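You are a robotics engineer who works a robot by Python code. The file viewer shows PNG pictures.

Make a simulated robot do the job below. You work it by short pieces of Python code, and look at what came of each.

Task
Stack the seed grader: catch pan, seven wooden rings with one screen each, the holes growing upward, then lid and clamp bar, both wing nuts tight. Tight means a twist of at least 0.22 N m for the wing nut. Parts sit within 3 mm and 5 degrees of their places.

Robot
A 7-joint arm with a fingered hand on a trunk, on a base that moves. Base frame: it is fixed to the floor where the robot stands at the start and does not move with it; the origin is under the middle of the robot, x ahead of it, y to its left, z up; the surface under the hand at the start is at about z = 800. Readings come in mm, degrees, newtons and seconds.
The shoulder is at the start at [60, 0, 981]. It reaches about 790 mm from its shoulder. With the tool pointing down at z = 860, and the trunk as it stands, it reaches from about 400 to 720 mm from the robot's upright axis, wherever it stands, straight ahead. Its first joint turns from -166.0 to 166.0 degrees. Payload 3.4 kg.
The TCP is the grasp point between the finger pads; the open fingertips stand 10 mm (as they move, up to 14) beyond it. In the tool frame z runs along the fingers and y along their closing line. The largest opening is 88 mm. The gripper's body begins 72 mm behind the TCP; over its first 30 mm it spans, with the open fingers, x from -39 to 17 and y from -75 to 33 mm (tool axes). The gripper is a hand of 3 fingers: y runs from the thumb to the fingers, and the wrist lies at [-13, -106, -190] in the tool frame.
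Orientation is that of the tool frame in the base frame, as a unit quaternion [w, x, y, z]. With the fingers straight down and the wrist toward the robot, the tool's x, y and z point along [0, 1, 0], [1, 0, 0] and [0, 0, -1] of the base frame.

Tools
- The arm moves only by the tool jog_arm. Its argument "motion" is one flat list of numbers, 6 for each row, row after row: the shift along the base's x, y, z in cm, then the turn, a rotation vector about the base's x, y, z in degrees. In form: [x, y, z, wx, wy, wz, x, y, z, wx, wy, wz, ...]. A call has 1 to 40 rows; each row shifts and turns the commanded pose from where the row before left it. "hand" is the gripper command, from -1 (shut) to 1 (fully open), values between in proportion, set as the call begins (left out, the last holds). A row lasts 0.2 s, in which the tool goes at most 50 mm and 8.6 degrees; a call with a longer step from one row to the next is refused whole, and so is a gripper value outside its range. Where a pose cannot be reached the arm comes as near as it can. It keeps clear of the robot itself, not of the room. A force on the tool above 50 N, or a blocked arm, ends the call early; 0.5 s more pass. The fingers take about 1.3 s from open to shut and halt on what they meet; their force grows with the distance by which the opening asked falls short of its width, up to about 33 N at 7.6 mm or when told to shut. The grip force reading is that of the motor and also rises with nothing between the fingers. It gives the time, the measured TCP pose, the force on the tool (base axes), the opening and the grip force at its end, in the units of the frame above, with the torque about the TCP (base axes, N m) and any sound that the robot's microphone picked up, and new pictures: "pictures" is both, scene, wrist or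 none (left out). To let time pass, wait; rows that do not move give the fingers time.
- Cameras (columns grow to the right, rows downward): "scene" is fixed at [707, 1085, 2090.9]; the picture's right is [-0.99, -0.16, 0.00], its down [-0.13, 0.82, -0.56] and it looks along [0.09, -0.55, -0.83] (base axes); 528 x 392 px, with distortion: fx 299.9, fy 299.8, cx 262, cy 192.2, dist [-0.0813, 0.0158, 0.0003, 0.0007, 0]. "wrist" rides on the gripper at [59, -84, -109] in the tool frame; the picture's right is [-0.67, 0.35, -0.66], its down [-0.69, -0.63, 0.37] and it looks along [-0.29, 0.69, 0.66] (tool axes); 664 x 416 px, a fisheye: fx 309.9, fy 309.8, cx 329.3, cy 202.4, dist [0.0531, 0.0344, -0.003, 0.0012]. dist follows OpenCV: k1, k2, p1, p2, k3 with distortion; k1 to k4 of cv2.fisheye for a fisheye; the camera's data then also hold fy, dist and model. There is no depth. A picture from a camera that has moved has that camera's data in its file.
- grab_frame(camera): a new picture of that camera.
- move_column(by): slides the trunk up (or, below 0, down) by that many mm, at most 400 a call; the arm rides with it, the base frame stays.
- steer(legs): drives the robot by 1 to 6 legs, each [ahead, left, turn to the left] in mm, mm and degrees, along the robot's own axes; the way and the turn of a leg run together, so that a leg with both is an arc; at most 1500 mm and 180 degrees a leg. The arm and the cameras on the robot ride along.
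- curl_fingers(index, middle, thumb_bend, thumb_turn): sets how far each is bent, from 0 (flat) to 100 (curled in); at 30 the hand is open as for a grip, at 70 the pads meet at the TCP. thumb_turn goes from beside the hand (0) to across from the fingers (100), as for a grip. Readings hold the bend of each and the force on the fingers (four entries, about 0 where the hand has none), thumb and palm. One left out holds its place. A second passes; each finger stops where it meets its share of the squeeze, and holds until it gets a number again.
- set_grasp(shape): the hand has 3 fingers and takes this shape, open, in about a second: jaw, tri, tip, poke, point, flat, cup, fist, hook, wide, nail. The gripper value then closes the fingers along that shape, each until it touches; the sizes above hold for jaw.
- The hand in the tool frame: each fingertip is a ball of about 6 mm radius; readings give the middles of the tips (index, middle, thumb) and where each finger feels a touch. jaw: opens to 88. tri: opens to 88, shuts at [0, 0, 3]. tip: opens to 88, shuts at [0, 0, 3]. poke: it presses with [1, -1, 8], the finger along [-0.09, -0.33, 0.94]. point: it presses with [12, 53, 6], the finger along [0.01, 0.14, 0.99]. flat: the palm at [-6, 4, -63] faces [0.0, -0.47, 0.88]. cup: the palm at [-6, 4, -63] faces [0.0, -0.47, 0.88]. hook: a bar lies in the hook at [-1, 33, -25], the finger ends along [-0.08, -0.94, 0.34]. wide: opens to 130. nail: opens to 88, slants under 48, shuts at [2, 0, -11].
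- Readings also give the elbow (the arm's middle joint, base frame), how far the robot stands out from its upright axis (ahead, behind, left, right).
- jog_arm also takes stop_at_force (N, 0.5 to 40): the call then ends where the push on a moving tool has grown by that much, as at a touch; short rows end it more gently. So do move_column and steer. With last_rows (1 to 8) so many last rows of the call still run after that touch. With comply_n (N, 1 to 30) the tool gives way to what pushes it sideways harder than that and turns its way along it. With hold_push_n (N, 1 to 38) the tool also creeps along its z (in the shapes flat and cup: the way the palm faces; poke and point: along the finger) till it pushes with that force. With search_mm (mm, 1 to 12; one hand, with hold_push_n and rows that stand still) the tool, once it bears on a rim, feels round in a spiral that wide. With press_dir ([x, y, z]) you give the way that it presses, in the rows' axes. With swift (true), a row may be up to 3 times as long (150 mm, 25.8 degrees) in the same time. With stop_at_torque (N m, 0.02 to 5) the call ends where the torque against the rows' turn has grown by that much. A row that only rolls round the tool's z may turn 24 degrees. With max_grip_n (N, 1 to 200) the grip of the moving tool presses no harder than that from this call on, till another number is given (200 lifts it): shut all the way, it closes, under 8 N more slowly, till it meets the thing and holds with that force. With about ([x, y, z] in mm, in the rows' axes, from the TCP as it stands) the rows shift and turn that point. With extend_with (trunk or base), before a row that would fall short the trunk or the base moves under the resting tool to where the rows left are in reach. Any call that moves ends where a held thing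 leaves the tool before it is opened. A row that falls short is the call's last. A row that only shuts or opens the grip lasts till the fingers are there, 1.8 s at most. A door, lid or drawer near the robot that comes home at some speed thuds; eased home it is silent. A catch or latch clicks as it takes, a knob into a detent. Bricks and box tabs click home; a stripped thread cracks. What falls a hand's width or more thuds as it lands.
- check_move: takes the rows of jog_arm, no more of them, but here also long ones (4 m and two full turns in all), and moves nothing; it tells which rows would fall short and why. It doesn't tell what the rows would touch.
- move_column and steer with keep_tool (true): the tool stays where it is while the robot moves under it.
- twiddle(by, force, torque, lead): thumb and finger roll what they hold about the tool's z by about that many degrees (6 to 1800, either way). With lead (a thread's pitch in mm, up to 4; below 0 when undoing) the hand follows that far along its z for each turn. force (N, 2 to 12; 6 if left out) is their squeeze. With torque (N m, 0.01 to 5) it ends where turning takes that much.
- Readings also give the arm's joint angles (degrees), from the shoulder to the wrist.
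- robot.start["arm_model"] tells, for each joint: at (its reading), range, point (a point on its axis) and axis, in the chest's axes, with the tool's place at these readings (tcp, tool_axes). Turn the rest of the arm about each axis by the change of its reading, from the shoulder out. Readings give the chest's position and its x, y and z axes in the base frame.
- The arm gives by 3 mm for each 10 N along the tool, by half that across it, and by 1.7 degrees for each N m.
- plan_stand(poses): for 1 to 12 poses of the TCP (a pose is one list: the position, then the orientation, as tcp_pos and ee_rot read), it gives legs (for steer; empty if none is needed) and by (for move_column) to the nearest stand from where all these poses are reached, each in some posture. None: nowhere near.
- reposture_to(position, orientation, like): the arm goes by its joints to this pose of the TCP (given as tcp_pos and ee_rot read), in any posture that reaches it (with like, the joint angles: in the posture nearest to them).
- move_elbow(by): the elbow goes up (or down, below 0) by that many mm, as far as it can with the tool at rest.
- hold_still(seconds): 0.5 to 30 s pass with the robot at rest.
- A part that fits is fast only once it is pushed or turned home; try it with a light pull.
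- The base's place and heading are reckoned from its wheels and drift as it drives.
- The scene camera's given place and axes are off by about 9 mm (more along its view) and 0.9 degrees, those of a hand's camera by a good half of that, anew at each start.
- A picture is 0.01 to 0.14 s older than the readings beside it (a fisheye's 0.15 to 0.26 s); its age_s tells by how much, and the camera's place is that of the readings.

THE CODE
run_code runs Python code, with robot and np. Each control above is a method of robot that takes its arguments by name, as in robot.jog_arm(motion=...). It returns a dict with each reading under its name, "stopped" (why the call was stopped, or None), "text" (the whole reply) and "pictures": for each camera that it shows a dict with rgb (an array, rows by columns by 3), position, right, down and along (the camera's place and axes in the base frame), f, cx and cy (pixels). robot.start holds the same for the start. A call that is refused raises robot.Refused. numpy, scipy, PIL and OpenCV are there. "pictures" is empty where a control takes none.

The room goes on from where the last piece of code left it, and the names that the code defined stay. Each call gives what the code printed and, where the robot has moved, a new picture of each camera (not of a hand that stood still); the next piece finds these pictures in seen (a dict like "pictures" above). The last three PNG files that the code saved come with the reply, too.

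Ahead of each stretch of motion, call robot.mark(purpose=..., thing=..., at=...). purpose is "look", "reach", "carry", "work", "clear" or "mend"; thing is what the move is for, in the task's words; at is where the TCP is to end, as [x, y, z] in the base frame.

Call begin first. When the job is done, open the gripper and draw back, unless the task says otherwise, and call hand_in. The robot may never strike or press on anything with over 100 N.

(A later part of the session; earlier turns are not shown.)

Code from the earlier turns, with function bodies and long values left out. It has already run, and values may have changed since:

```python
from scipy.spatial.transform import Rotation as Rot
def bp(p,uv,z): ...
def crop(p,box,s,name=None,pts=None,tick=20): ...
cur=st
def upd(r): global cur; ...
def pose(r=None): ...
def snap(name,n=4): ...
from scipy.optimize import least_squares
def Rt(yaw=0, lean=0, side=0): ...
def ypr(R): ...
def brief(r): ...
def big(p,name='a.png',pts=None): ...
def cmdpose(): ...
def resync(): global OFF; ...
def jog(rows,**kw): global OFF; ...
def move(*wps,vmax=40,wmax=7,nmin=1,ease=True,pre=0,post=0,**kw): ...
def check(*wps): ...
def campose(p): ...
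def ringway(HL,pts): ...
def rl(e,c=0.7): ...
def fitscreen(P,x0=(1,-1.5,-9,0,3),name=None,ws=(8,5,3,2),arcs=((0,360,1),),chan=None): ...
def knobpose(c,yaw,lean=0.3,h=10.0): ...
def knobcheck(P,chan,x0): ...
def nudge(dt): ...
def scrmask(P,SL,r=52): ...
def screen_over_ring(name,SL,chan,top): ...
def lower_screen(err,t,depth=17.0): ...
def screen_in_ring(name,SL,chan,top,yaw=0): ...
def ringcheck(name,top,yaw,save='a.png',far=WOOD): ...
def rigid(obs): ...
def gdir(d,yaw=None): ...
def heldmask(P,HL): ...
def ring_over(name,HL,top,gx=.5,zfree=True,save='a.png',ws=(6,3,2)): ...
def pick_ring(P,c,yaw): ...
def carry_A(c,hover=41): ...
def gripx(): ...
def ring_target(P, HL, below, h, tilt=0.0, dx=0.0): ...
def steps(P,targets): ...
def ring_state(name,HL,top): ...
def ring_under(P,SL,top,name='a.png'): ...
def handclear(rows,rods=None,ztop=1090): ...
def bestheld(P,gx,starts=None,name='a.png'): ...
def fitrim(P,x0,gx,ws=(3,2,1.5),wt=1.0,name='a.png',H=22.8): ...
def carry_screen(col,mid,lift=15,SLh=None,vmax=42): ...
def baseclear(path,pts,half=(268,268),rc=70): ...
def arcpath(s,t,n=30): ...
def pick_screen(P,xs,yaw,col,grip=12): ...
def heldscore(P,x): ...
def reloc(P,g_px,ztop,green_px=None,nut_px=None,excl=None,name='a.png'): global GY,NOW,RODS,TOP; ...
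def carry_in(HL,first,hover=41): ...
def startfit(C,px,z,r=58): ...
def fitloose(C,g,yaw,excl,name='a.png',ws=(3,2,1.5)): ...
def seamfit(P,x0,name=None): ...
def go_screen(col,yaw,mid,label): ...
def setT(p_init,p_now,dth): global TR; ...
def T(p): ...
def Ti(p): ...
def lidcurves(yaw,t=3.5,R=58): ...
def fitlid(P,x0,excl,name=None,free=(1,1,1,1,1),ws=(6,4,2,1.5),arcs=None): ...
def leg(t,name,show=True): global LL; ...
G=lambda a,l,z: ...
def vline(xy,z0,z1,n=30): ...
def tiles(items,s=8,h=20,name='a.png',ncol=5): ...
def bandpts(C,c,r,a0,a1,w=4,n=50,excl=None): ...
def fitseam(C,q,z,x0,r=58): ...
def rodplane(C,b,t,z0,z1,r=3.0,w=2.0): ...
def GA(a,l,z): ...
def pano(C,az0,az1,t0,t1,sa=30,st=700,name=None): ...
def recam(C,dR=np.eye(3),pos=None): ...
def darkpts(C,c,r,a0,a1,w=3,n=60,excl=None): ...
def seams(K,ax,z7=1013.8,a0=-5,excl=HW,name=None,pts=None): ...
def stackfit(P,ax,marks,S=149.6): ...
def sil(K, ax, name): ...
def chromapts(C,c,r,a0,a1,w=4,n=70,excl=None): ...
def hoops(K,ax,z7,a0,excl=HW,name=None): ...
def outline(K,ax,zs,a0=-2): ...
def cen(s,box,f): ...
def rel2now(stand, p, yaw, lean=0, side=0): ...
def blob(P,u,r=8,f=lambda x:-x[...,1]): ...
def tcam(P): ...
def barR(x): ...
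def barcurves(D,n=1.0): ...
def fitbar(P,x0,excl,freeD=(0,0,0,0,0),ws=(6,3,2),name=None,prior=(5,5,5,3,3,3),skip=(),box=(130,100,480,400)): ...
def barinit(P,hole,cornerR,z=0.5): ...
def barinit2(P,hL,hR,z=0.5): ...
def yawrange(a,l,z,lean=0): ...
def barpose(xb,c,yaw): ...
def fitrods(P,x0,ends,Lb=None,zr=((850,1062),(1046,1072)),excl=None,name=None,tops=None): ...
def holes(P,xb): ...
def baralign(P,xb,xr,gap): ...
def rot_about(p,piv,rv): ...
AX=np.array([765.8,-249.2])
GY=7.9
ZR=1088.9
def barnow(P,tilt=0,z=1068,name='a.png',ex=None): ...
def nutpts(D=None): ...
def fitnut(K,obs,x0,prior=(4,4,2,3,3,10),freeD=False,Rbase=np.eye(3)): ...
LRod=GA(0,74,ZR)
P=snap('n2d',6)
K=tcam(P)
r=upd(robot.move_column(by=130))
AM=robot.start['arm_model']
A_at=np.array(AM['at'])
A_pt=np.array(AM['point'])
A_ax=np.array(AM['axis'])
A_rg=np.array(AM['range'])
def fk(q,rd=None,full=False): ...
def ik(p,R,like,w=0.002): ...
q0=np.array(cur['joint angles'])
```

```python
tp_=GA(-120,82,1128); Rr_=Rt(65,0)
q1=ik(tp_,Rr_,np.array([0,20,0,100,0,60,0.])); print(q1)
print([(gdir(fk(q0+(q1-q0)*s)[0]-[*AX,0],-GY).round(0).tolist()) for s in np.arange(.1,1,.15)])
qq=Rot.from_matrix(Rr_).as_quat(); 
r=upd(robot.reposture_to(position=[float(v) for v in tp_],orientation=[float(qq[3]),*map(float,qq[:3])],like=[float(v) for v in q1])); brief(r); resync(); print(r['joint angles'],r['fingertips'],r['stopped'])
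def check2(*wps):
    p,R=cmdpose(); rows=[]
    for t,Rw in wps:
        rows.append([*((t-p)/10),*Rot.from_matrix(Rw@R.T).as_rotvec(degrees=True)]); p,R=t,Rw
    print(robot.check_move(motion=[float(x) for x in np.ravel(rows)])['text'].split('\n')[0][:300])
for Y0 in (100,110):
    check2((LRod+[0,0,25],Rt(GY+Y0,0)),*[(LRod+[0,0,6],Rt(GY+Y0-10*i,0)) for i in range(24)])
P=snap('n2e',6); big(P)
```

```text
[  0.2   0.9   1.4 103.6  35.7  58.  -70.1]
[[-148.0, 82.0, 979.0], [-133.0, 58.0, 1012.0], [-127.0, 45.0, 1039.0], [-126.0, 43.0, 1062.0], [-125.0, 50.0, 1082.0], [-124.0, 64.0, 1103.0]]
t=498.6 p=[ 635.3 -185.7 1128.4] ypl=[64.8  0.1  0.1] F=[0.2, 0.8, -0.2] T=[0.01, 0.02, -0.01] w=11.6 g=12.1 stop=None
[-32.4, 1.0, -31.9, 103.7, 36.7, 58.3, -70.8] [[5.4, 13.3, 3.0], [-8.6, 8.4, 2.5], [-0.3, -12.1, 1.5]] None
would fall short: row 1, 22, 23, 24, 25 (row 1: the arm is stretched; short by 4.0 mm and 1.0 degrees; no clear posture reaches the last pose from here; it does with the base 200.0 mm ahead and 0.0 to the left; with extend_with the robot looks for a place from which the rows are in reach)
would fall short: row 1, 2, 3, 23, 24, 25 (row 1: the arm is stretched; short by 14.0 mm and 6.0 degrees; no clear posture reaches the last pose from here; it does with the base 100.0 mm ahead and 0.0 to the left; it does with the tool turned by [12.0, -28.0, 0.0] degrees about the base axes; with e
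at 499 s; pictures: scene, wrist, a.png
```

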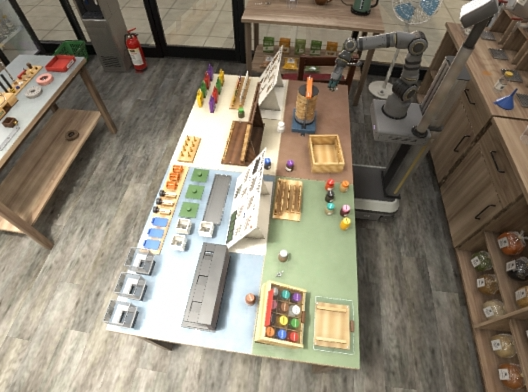

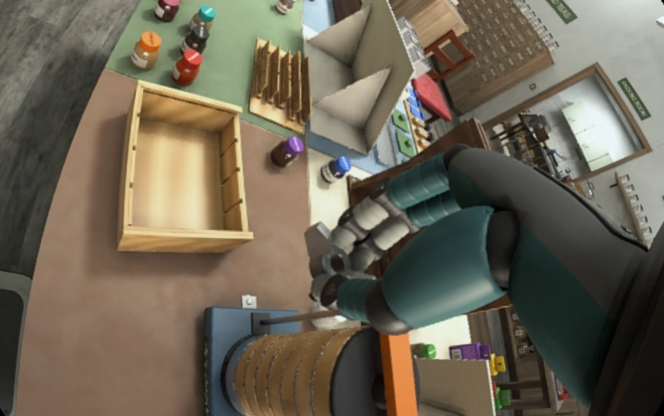

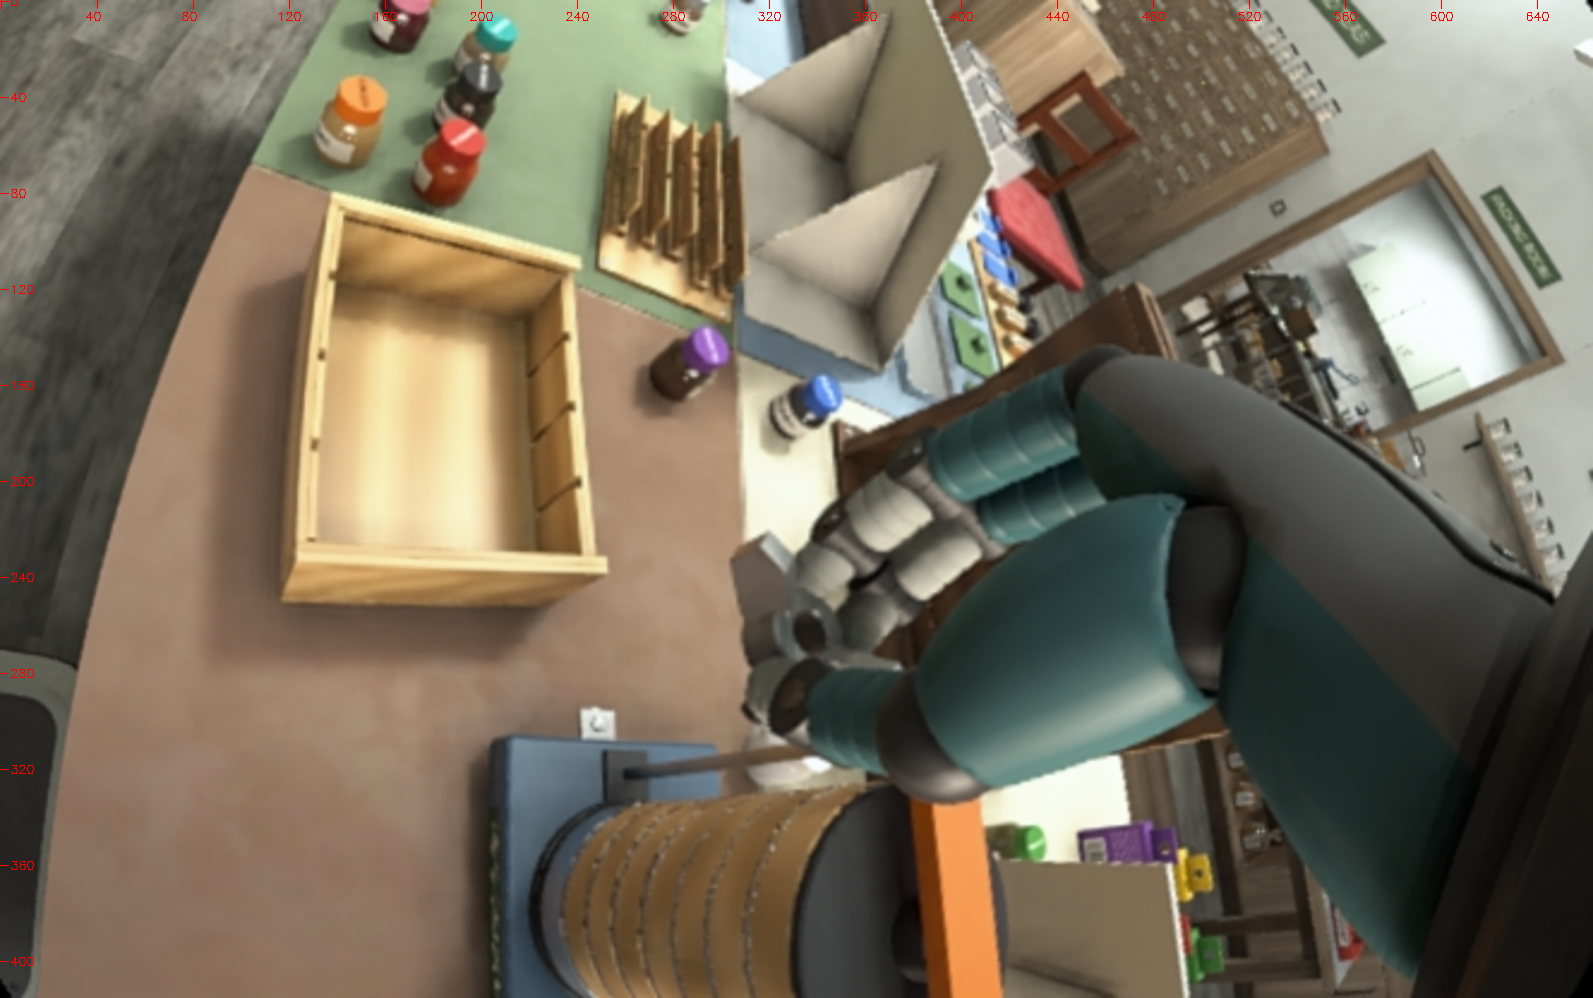

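```python
Y0=GY+90
Rh=Rt(Y0,0)
tg=LRod+[0,0,23]-Rh@[1.0,0.2,0]
r=move((tg+gdir([-35,0,10]),Rt(Y0-4,0)),(tg,Rh),vmax=30,wmax=6,post=2); print(r['joint angles'],r['fingertips'])
P=snap('n2f',6); crop(P,(200,170,460,416),6,'a.png',tick=10)
```

```text
t=500.8 p=[ 756.9 -173.8 1112.6] ypl=[98.3  0.1 -0. ] F=[0.6, -0.5, 0.0] T=[0.01, 0.0, -0.01] w=11.5 g=11.9 stop=None
   meas-cmd [0.3 2.2 0.7] rot [0.1 0.  0.4] ff [8.6, 4.0, 0.0, 0.1, 10.5, 0.0] touch [[4.1, 10.6, 3.3], [-5.9, 6.3, 2.4], [1.1, -7.5, 1.7]]
[-6.2, 53.0, -24.1, 32.7, 56.5, 99.1, -91.2] [[5.4, 13.3, 3.0], [-8.6, 8.4, 2.5], [-0.3, -12.1, 1.5]]
at 501 s; pictures: scene, wrist, a.png
```

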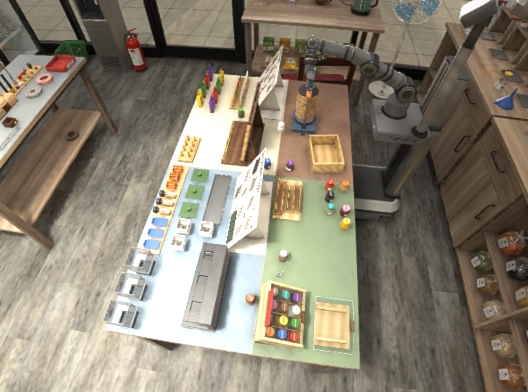

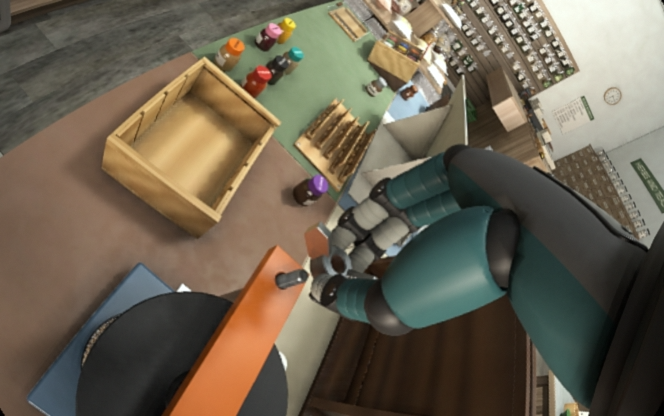

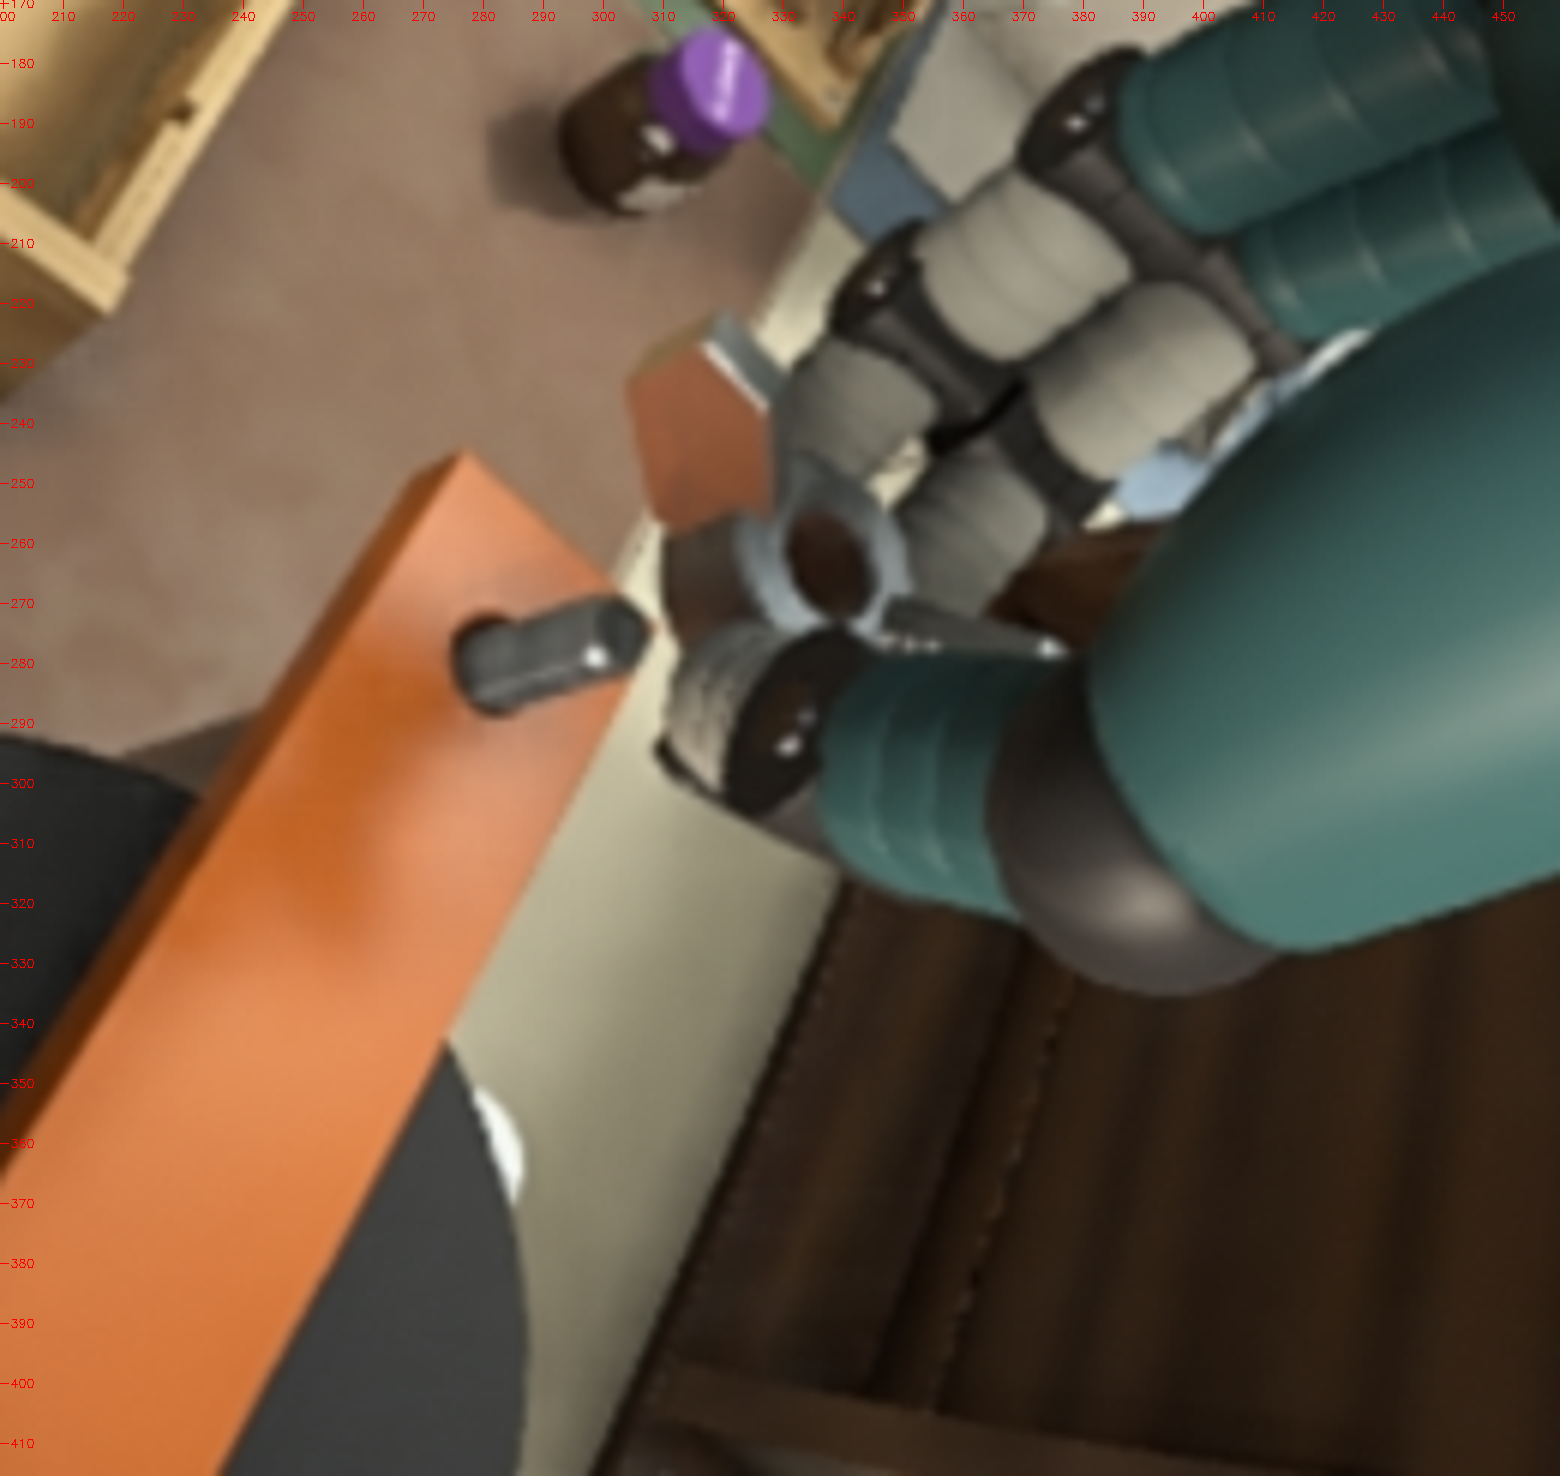

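```python
EXN=[np.array([(300,218),(335,210),(380,160),(470,140),(664,150),(664,416),(470,416),(400,340),(360,328),(335,318),(305,298)]),np.array([(272,270),(300,265),(310,270),(308,284),(282,292),(272,286)])]
def barnow(P,tilt=0,z=1069.6,name='a.png',ex=None,box=(150,170,460,416),prior=(5,5,5,1,1,2)):
    p,R=campose(P); x0=np.r_[R.T@(np.array([*AX,z])-p),Rot.from_matrix(R.T@Rt(GY,0,tilt)).as_rotvec(degrees=True)]
    xb=fitbar(P,x0,ex or EXN,skip=('hole1','hole-1'),name=name,box=box,prior=prior,ws=(7,4,2))
    print('bar top',(p+R@xb[:3]), 'tilt',np.degrees((R@barR(xb))[2,:2])); return xb
xb=barnow(P,-1.3)
K=tcam(P); p,R=campose(P)
hole=barR(xb)@[74,0,0]+xb[:3]; print('hole top',hole,'tip by the bar',hole-[0,0,21])
tipL=bp(K,[(304.7,273.6)],hole[2]-21); print('tip',tipL, 'world',p+R@tipL)
xn=fitnut(K,{'c':(338,263.3),'Lof':(320.5,221.7),'Lon':(316.7,227.3),'Lif':(331,232),'Lin':(327.7,238.3),'Rif':(374.5,275.3),'Lln':(304,233.5)},np.array([1,.5,-2,0,0,0]),prior=(3,3,1,3,3,5))
print('nut bottom',barR(xn)@[0,0,11.7]+xn[:3])
crop(P,(270,212,390,312),12,'b.png',tick=10)
```

```text
bar [2.37, -72.94, 42.86, 1.32, -0.7, 90.69, 90.0, 14.0, 9.5, 74.0, 4.8] {'far': 31, 'near': 40, 'low': 41, 'endL': 12} mad 0.1
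bar top [ 767.1 -248.3 1069.6] tilt [-1.4 -0.4]
hole top [ 1.5  1.  44.5] tip by the bar [ 1.5  1.  23.5]
tip [ 1.1  1.  23.5] world [ 757.9 -174.9 1088.9]
nut [1.65, 0.09, -3.12, 2.74, -0.4, 1.01] rms 0.34
nut bottom [ 1.6 -0.5  8.6]
at 501 s; pictures: a.png, b.png
```

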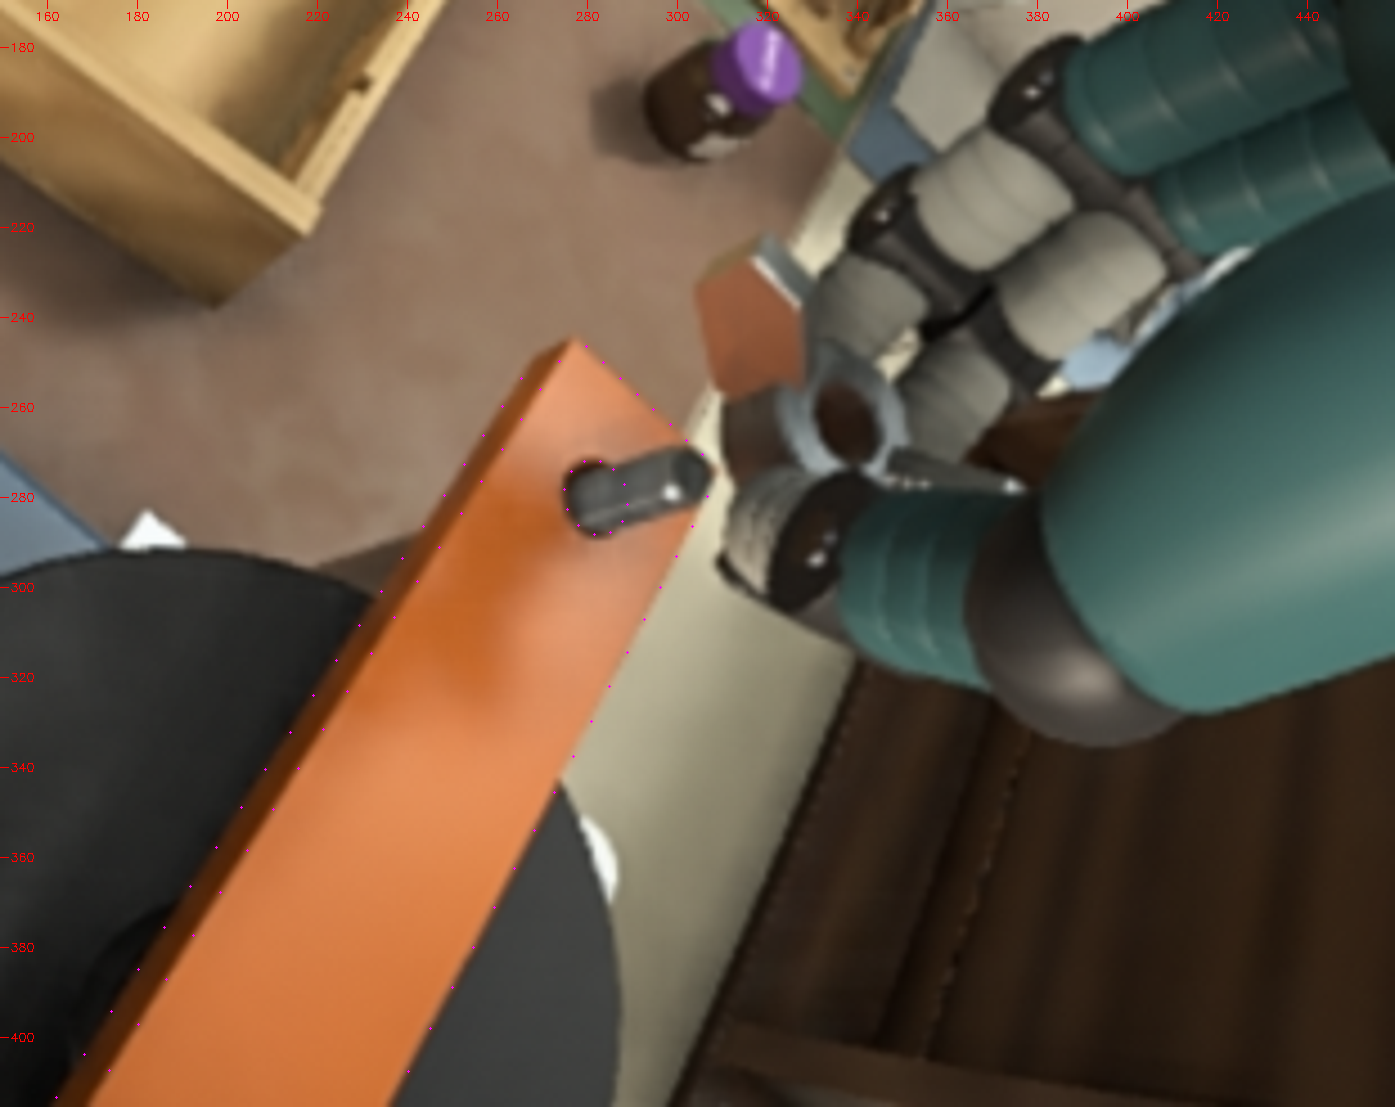

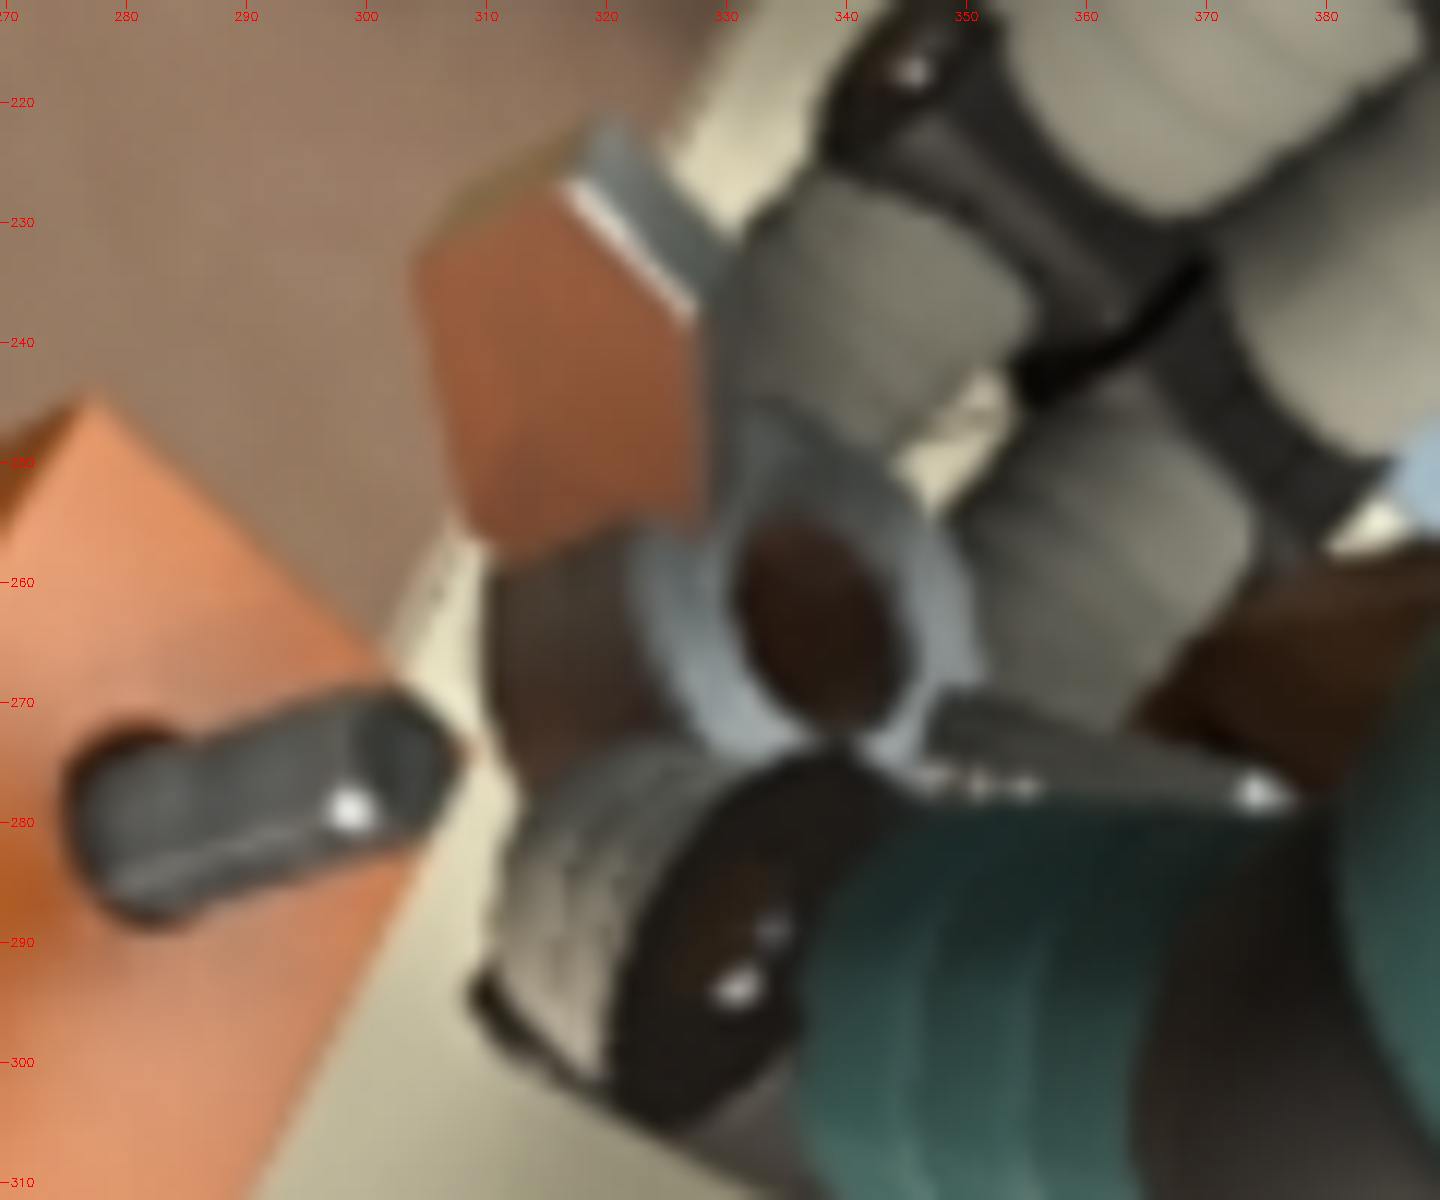

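```python
p,R=cmdpose(); d=R@np.array([0,0.6,0])
r=jog([[d[0]/10,d[1]/10,-.5,0,0,0],[0,0,-.4,0,0,0],[0,0,-.25,0,0,0],[0]*6,[0]*6])
P=snap('n2g',6); xb=barnow(P,-1.3,name=None)
hole=barR(xb)@[74,0,0]+xb[:3]; print('tip by the bar',hole-[0.3,0,21])
crop(P,(270,212,390,312),12,'b.png',tick=10)
```

```text
t=501.9 p=[ 757.2 -174.  1101.3] ypl=[98.3  0.1 -0. ] F=[-1.0, 0.4, -0.8] T=[-0.03, -0.03, 0.0] w=11.6 g=12.1 stop=None
   meas-cmd [0.6 1.4 0.9] rot [0.1 0.  0.4] ff [8.7, 3.4, 0.0, 0.1, 10.4, 0.0] touch [[4.8, 9.9, 3.5], [-6.0, 6.3, 2.7], [0.5, -8.7, 2.1]]
bar [2.32, -73.51, 31.61, 1.52, -0.89, 90.69, 90.0, 14.0, 9.5, 74.0, 4.8] {'far': 25, 'near': 39, 'low': 40, 'endL': 7} mad 0.08
bar top [ 766.2 -245.7 1069.1] tilt [-1.5 -0.4]
tip by the bar [ 1.1  0.5 12.6]
at 502 s; pictures: scene, wrist, b.png
```

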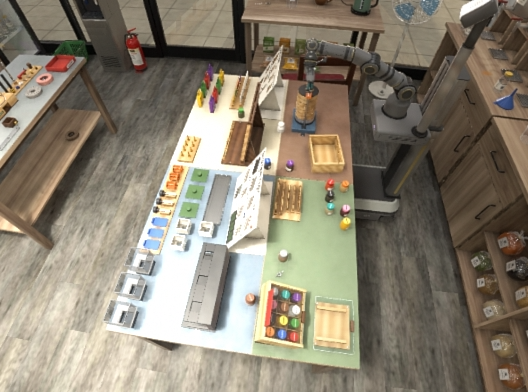

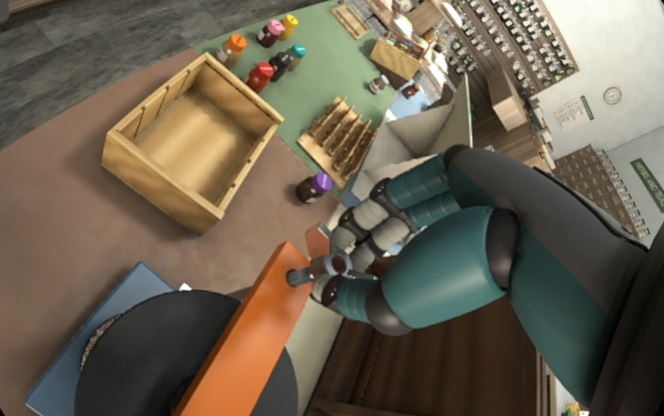

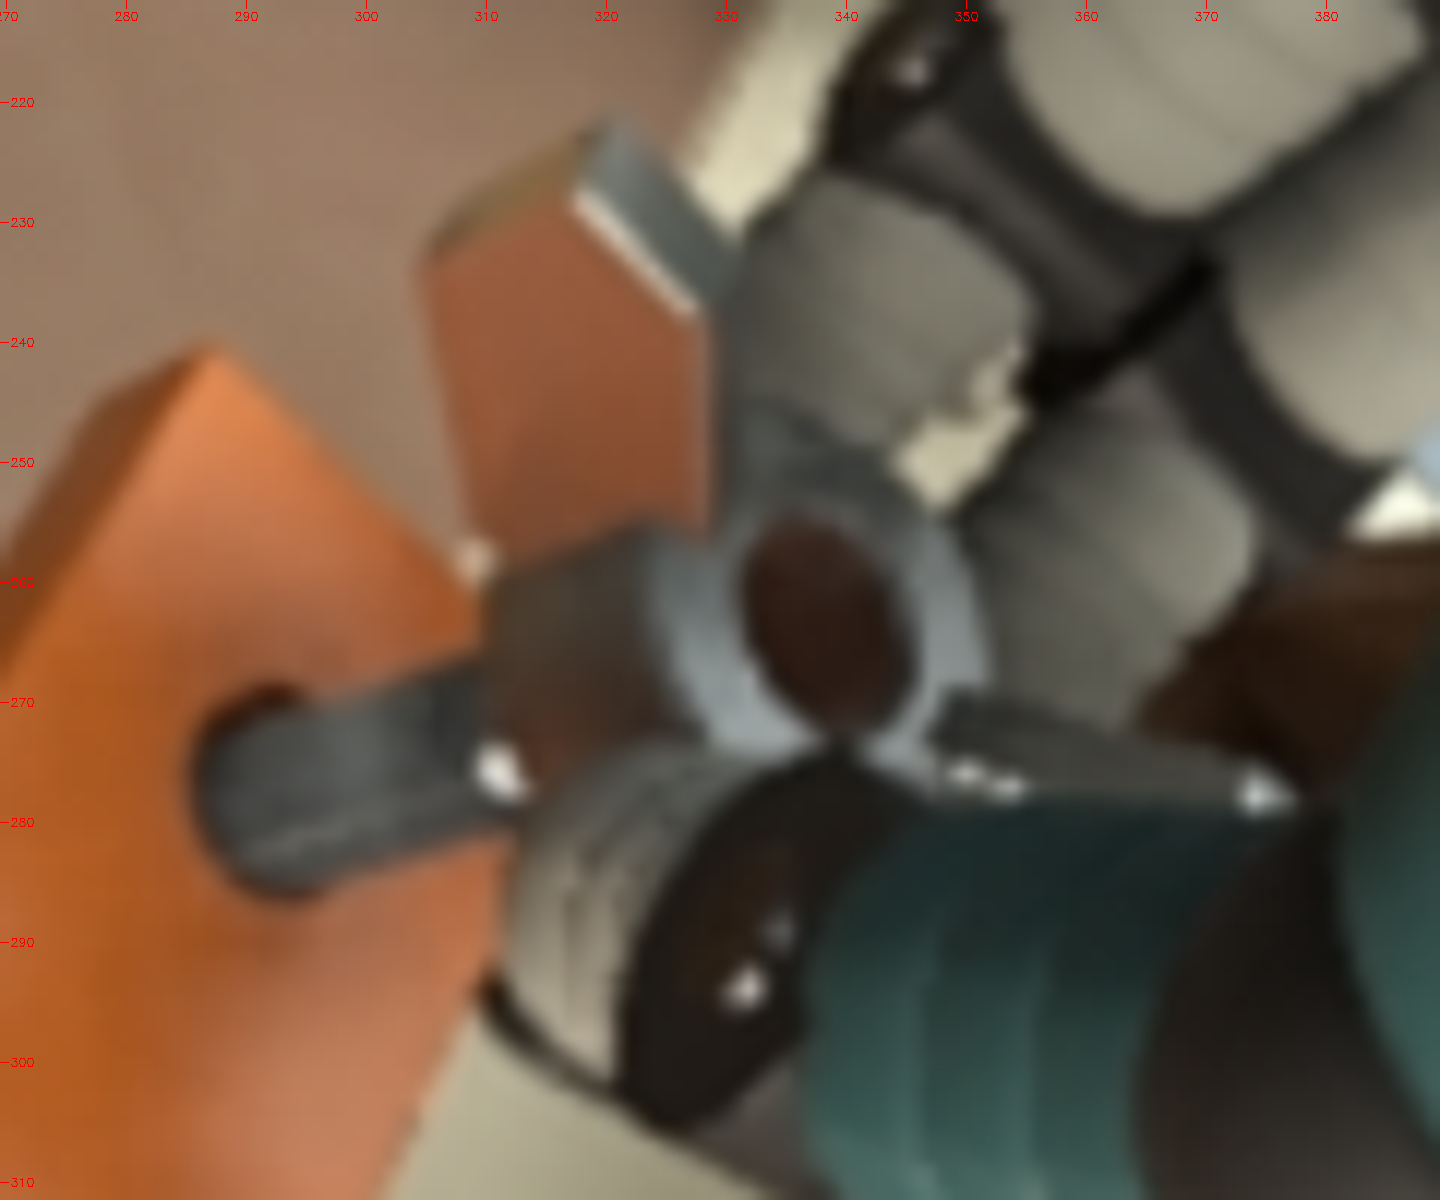

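```python
r=jog([[0,0,-.12,0,0,0]]*14,stop_at_force=2.5)
upd(robot.hold_still(seconds=0.5)); print(cur['mean force'],cur['finger forces'],cur['fingertips'])
P=snap('n2h',6); xb=barnow(P,-1.3,name=None)
hole=barR(xb)@[74,0,0]+xb[:3]; print('tip by the bar',hole-[0.3,0,21])
crop(P,(270,212,390,312),12,'b.png',tick=10)
```

```text
t=503.6 p=[ 755.9 -173.9 1095.3] ypl=[98.3 -0.   0. ] F=[0.4, -0.6, -0.3] T=[-0.01, 0.0, -0.01] w=11.5 g=12.2 stop=stopped in row 6: the force on the tool changed by as much as was asked; the commanded pose now lies on the row's line, as far along as the tool got
   meas-cmd [-0.7  1.5 11.7] rot [-0.   0.   0.4] ff [8.3, 3.6, 0.0, 0.1, 11.1, 0.1] touch [[4.3, 8.3, 2.9], [-6.1, 6.1, 2.4], [0.0, -8.3, 2.9]]
time_s: 503.6
tcp_pos: [755.9, -173.9, 1095.3]
ee_rot: [0.0, -0.072, 0.997, 0.0]
contact_force: [0.4, -0.6, -0.3]
torque: [-0.01, 0.0, -0.01]
grip_width: 11.5
grasp_force: 12.2
shape: wide
bend: [64.0, 68.0, 64.0, 100.0]
finger forces: [8.3, 3.6, 0.0, 0.1, 11.1, 0.1]
fingertips: [[5.4, 13.3, 3.0], [-9.9, 9.0, 3.1], [-0.3, -12.1, 1.5]]
touch: [[4.3, 8.3, 2.9], [-6.1, 6.1, 2.4], [0.0, -8.3, 2.9]]
joint angles: [-7.8, 50.8, -24.2, 39.6, 55.5, 95.9, -94.4]
elbow: [473.4, -297.8, 1244.1]
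joints allow a turn about the tool's z of: [180.0, 0.0]
trunk travel left (down, up): [-576.0, 14.0]
robot x, y, heading: [198.3, -350.6, 8.3]
stands out: [628.0, 270.0, 280.0, 277.0]
chest position: [198.8, -350.5, 1102.3]
chest axes: [[0.9894, 0.1454, -0.0001], [-0.1454, 0.9894, -0.0004], [0.0001, 0.0004, 1.0]]
stopped in row 6: the force on the tool changed by as much as was asked; the commanded pose now lies on the row's line, as far along as the tool got
[0.31, -1.15, -0.12] [8.3, 3.4, 0.0, 0.0, 11.1, 0.0] [[5.4, 13.3, 3.0], [-9.9, 9.0, 3.1], [-0.3, -12.1, 1.5]]
bar [1.49, -74.14, 27.25, 1.49, -0.79, 90.72, 90.0, 14.0, 9.5, 74.0, 4.8] {'far': 25, 'near': 37, 'low': 39, 'endL': 4} mad 0.08
bar top [ 766. -248. 1070.] tilt [-1.4 -0.4]
tip by the bar [ 0.3 -0.2  8.1]
at 504 s; pictures: scene, wrist, b.png
```

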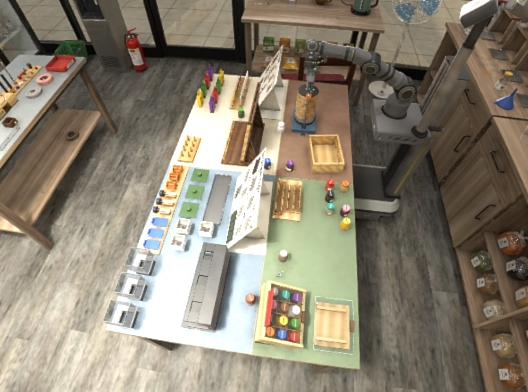

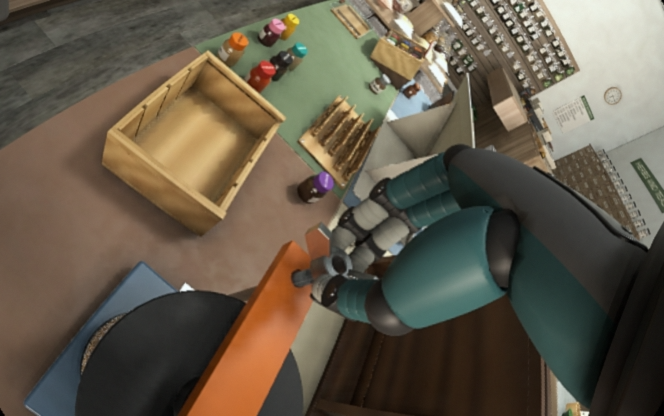

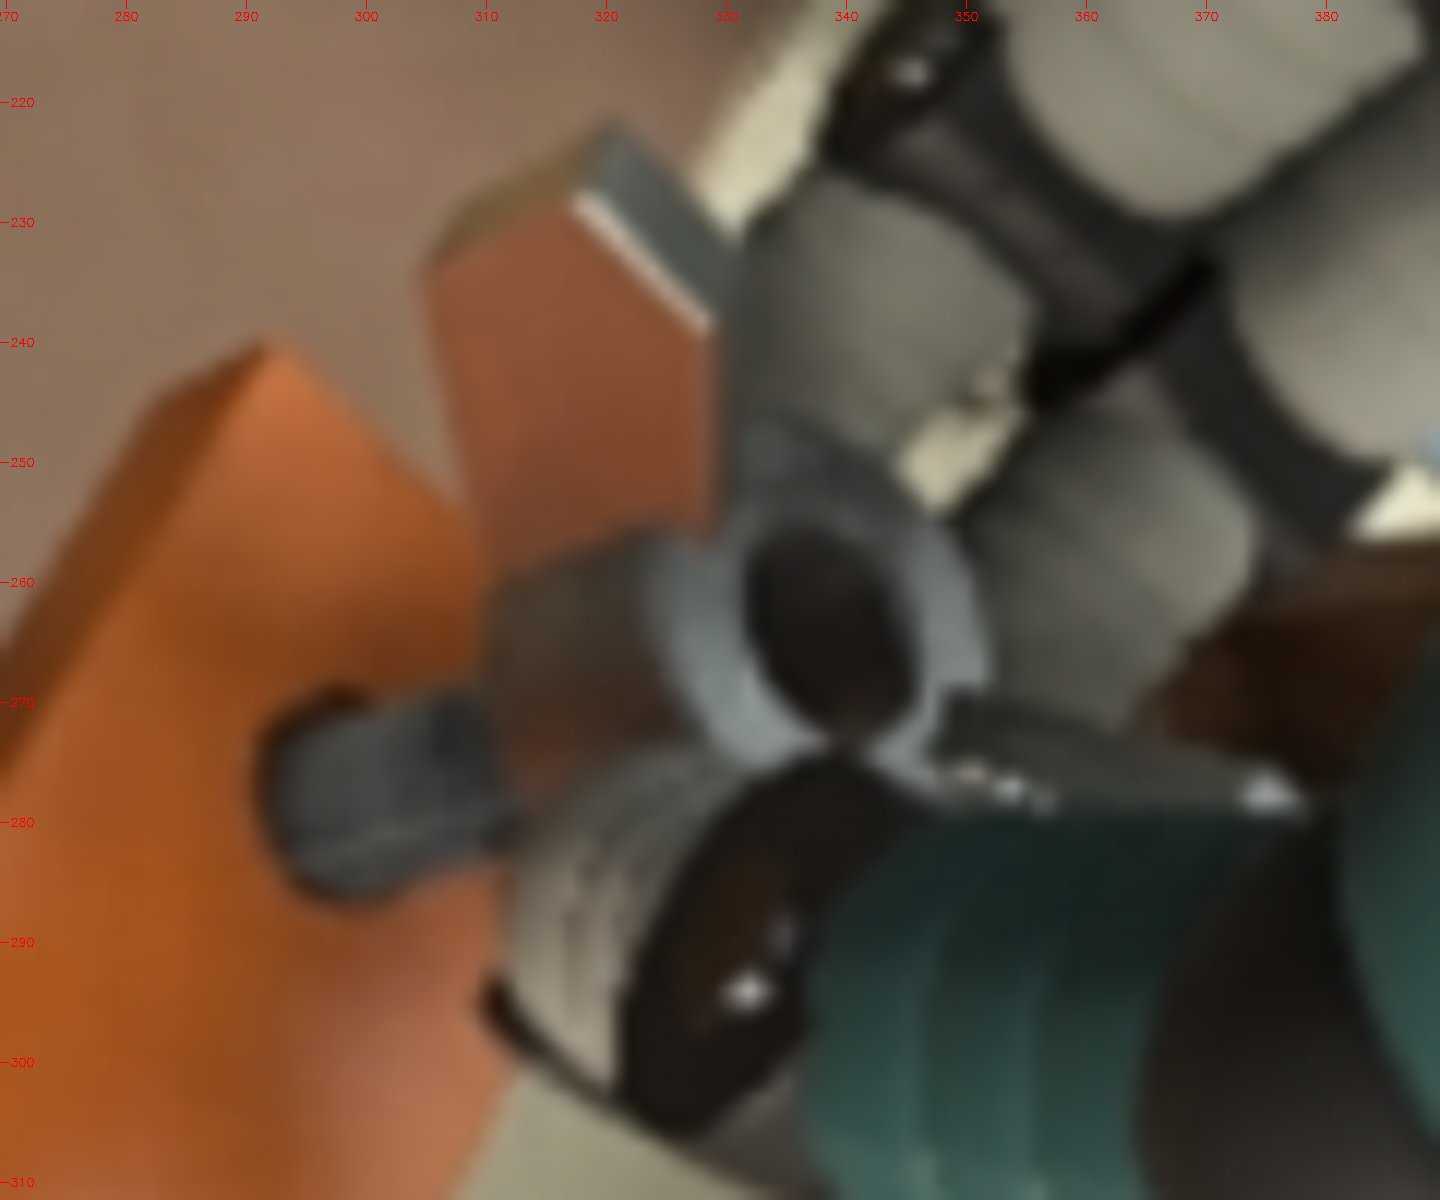

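```python
p,R=cmdpose(); d=R@np.array([-0.6,-0.5,0])
robot.mark(purpose='work',thing='wing nut',at=[float(v) for v in p])
r=jog([[d[0]/10,d[1]/10,0,0,0,0]]+[[0]*6]*5,hold_push_n=3); print(r['text'][-400:]); resync()
print(r.get('mean force'),r['fingertips'])
P=snap('n2i',6); xb=barnow(P,-1.3,name=None)
hole=barR(xb)@[74,0,0]+xb[:3]; print('tip by the bar',hole-[0.3,0,21])
crop(P,(270,212,390,312),12,'b.png',tick=10)
```

```text
t=505.7 p=[ 756.6 -173.9 1093.9] ypl=[98.1  0.1 -0. ] F=[0.5, -1.3, 0.7] T=[-0.01, -0.02, -0.01] w=12.3 g=11.9 stop=None
   meas-cmd [ 0.   0.4 -1.4] rot [ 0.1  0.  -0.1] ff [8.6, 2.8, 0.1, 0.1, 11.7, 0.1] touch [[3.7, 9.2, 2.6], [-6.5, 5.5, 2.2], [1.0, -8.1, 2.2]]
]]
joint angles: [-7.8, 50.9, -24.1, 40.1, 55.4, 95.5, -94.9]
elbow: [473.4, -297.8, 1244.1]
joints allow a turn about the tool's z of: [180.0, 0.0]
trunk travel left (down, up): [-576.0, 14.0]
robot x, y, heading: [198.3, -350.6, 8.3]
stands out: [629.0, 270.0, 280.0, 277.0]
chest position: [198.7, -350.6, 1102.3]
chest axes: [[0.9894, 0.1454, 0.0], [-0.1454, 0.9894, -0.0003], [0.0, 0.0003, 1.0]]
[-0.02, -1.21, 0.46] [[5.4, 13.3, 3.0], [-8.6, 7.8, 2.4], [0.9, -12.2, 2.0]]
bar [1.98, -73.3, 24.44, 1.56, -0.79, 90.73, 90.0, 14.0, 9.5, 74.0, 4.8] {'far': 24, 'near': 38, 'low': 39, 'endL': 2} mad 0.1
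bar top [ 766.4 -247.3 1068.6] tilt [-1.5 -0.4]
tip by the bar [0.7 0.7 5.4]
at 506 s; pictures: scene, wrist, b.png
```

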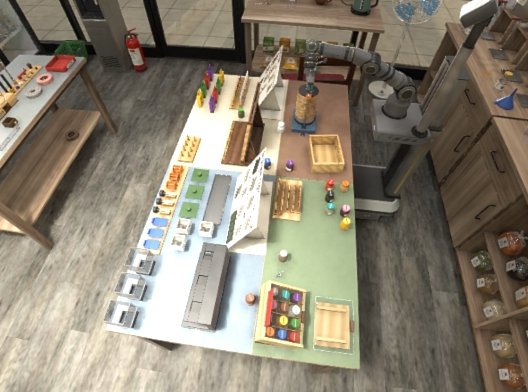

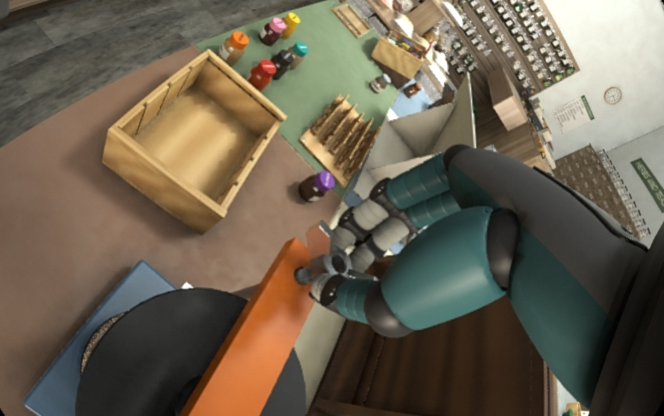

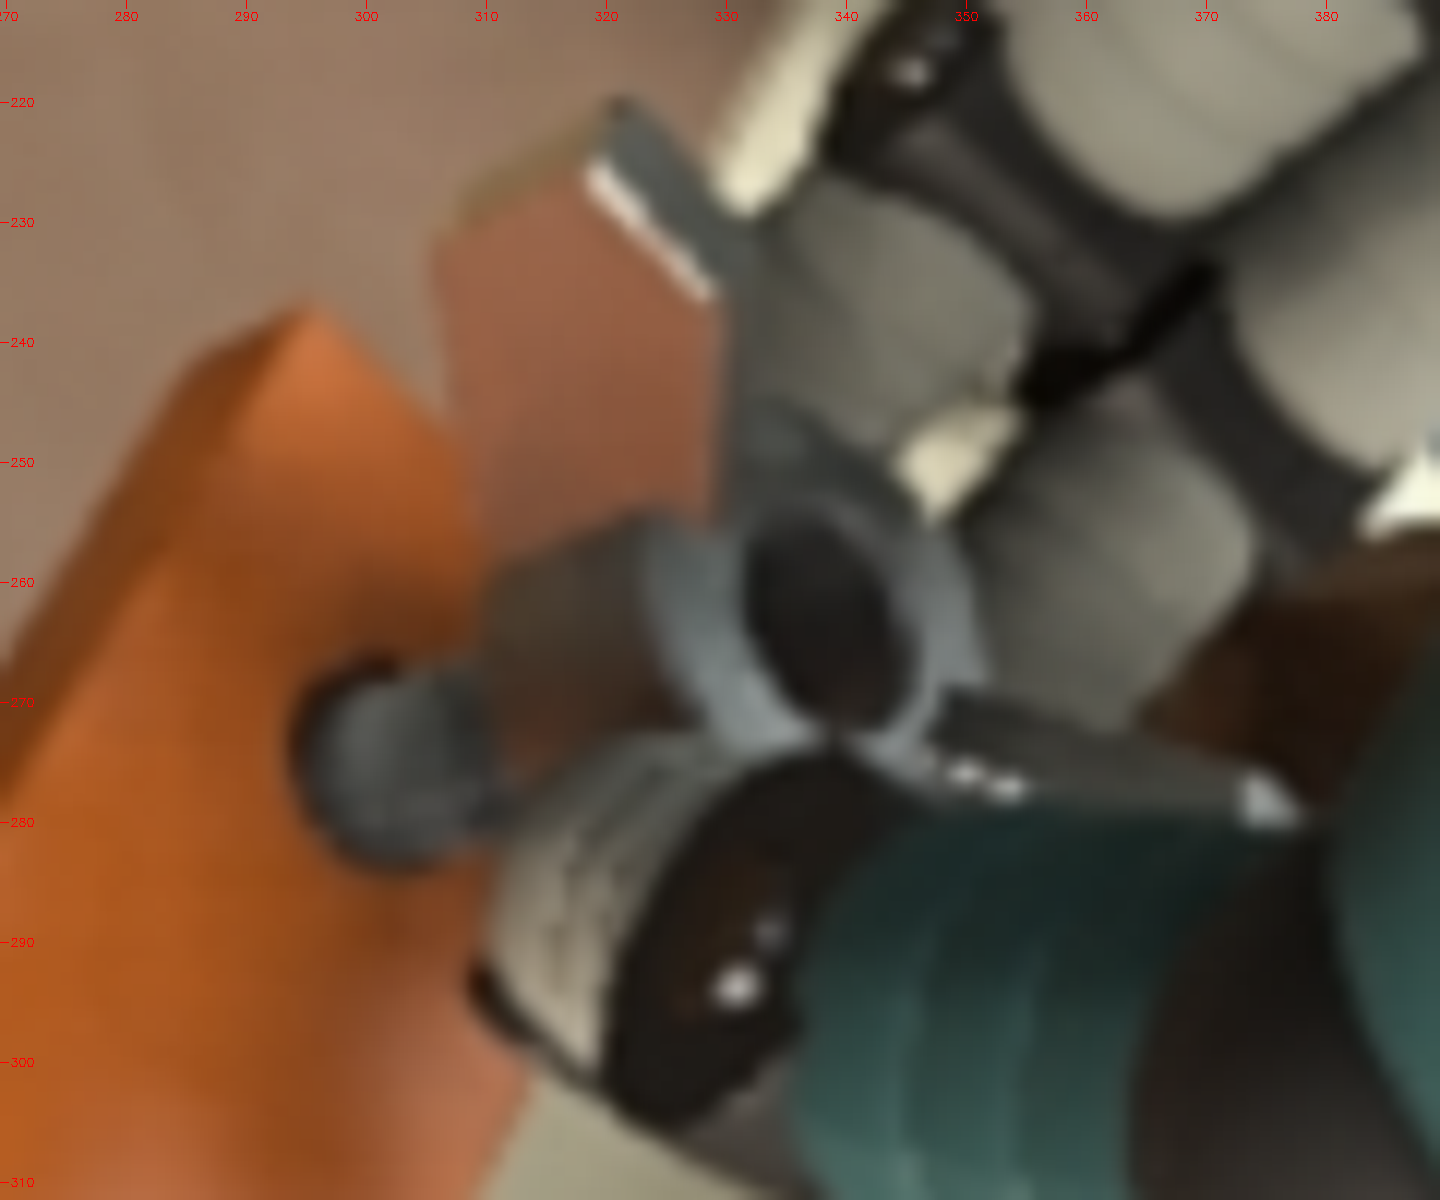

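```python
r=jog([[0,0,-.1,0,0,0]]*12,stop_at_force=3)
upd(robot.hold_still(seconds=0.5)); print(cur['mean force'],cur['finger forces'],cur['fingertips'])
P=snap('n2j',6); xb=barnow(P,-1.3,name=None)
hole=barR(xb)@[74,0,0]+xb[:3]; print('tip by the bar',hole-[0.3,0,21])
crop(P,(270,212,390,312),12,'b.png',tick=10)
```

```text
t=508.4 p=[ 757.1 -175.  1082.5] ypl=[98.1  0.1 -0.1] F=[1.9, -1.4, -0.2] T=[0.07, 0.0, -0.01] w=11.8 g=11.6 stop=None
   meas-cmd [ 0.5 -1.1  0.6] rot [ 0.  -0.1 -0. ] ff [7.9, 4.4, 0.0, 0.0, 11.2, 0.0] touch [[3.7, 8.3, 3.9], [-6.6, 5.6, 4.3], [1.0, -8.1, 2.1]]
[2.28, -1.11, 0.97] [8.0, 4.6, 0.1, 0.1, 11.1, 0.0] [[4.3, 11.7, 2.7], [-9.4, 7.8, 1.8], [-0.2, -11.3, 1.6]]
bar [1.89, -74.58, 12.28, 1.48, -0.6, 90.66, 90.0, 14.0, 9.5, 74.0, 4.8] {'far': 20, 'near': 28, 'low': 36, 'endL': 0} mad 0.08
bar top [ 766.1 -249.2 1069.8] tilt [-1.2 -0.5]
tip by the bar [ 0.7 -0.6 -7. ]
at 509 s; pictures: scene, wrist, b.png
```

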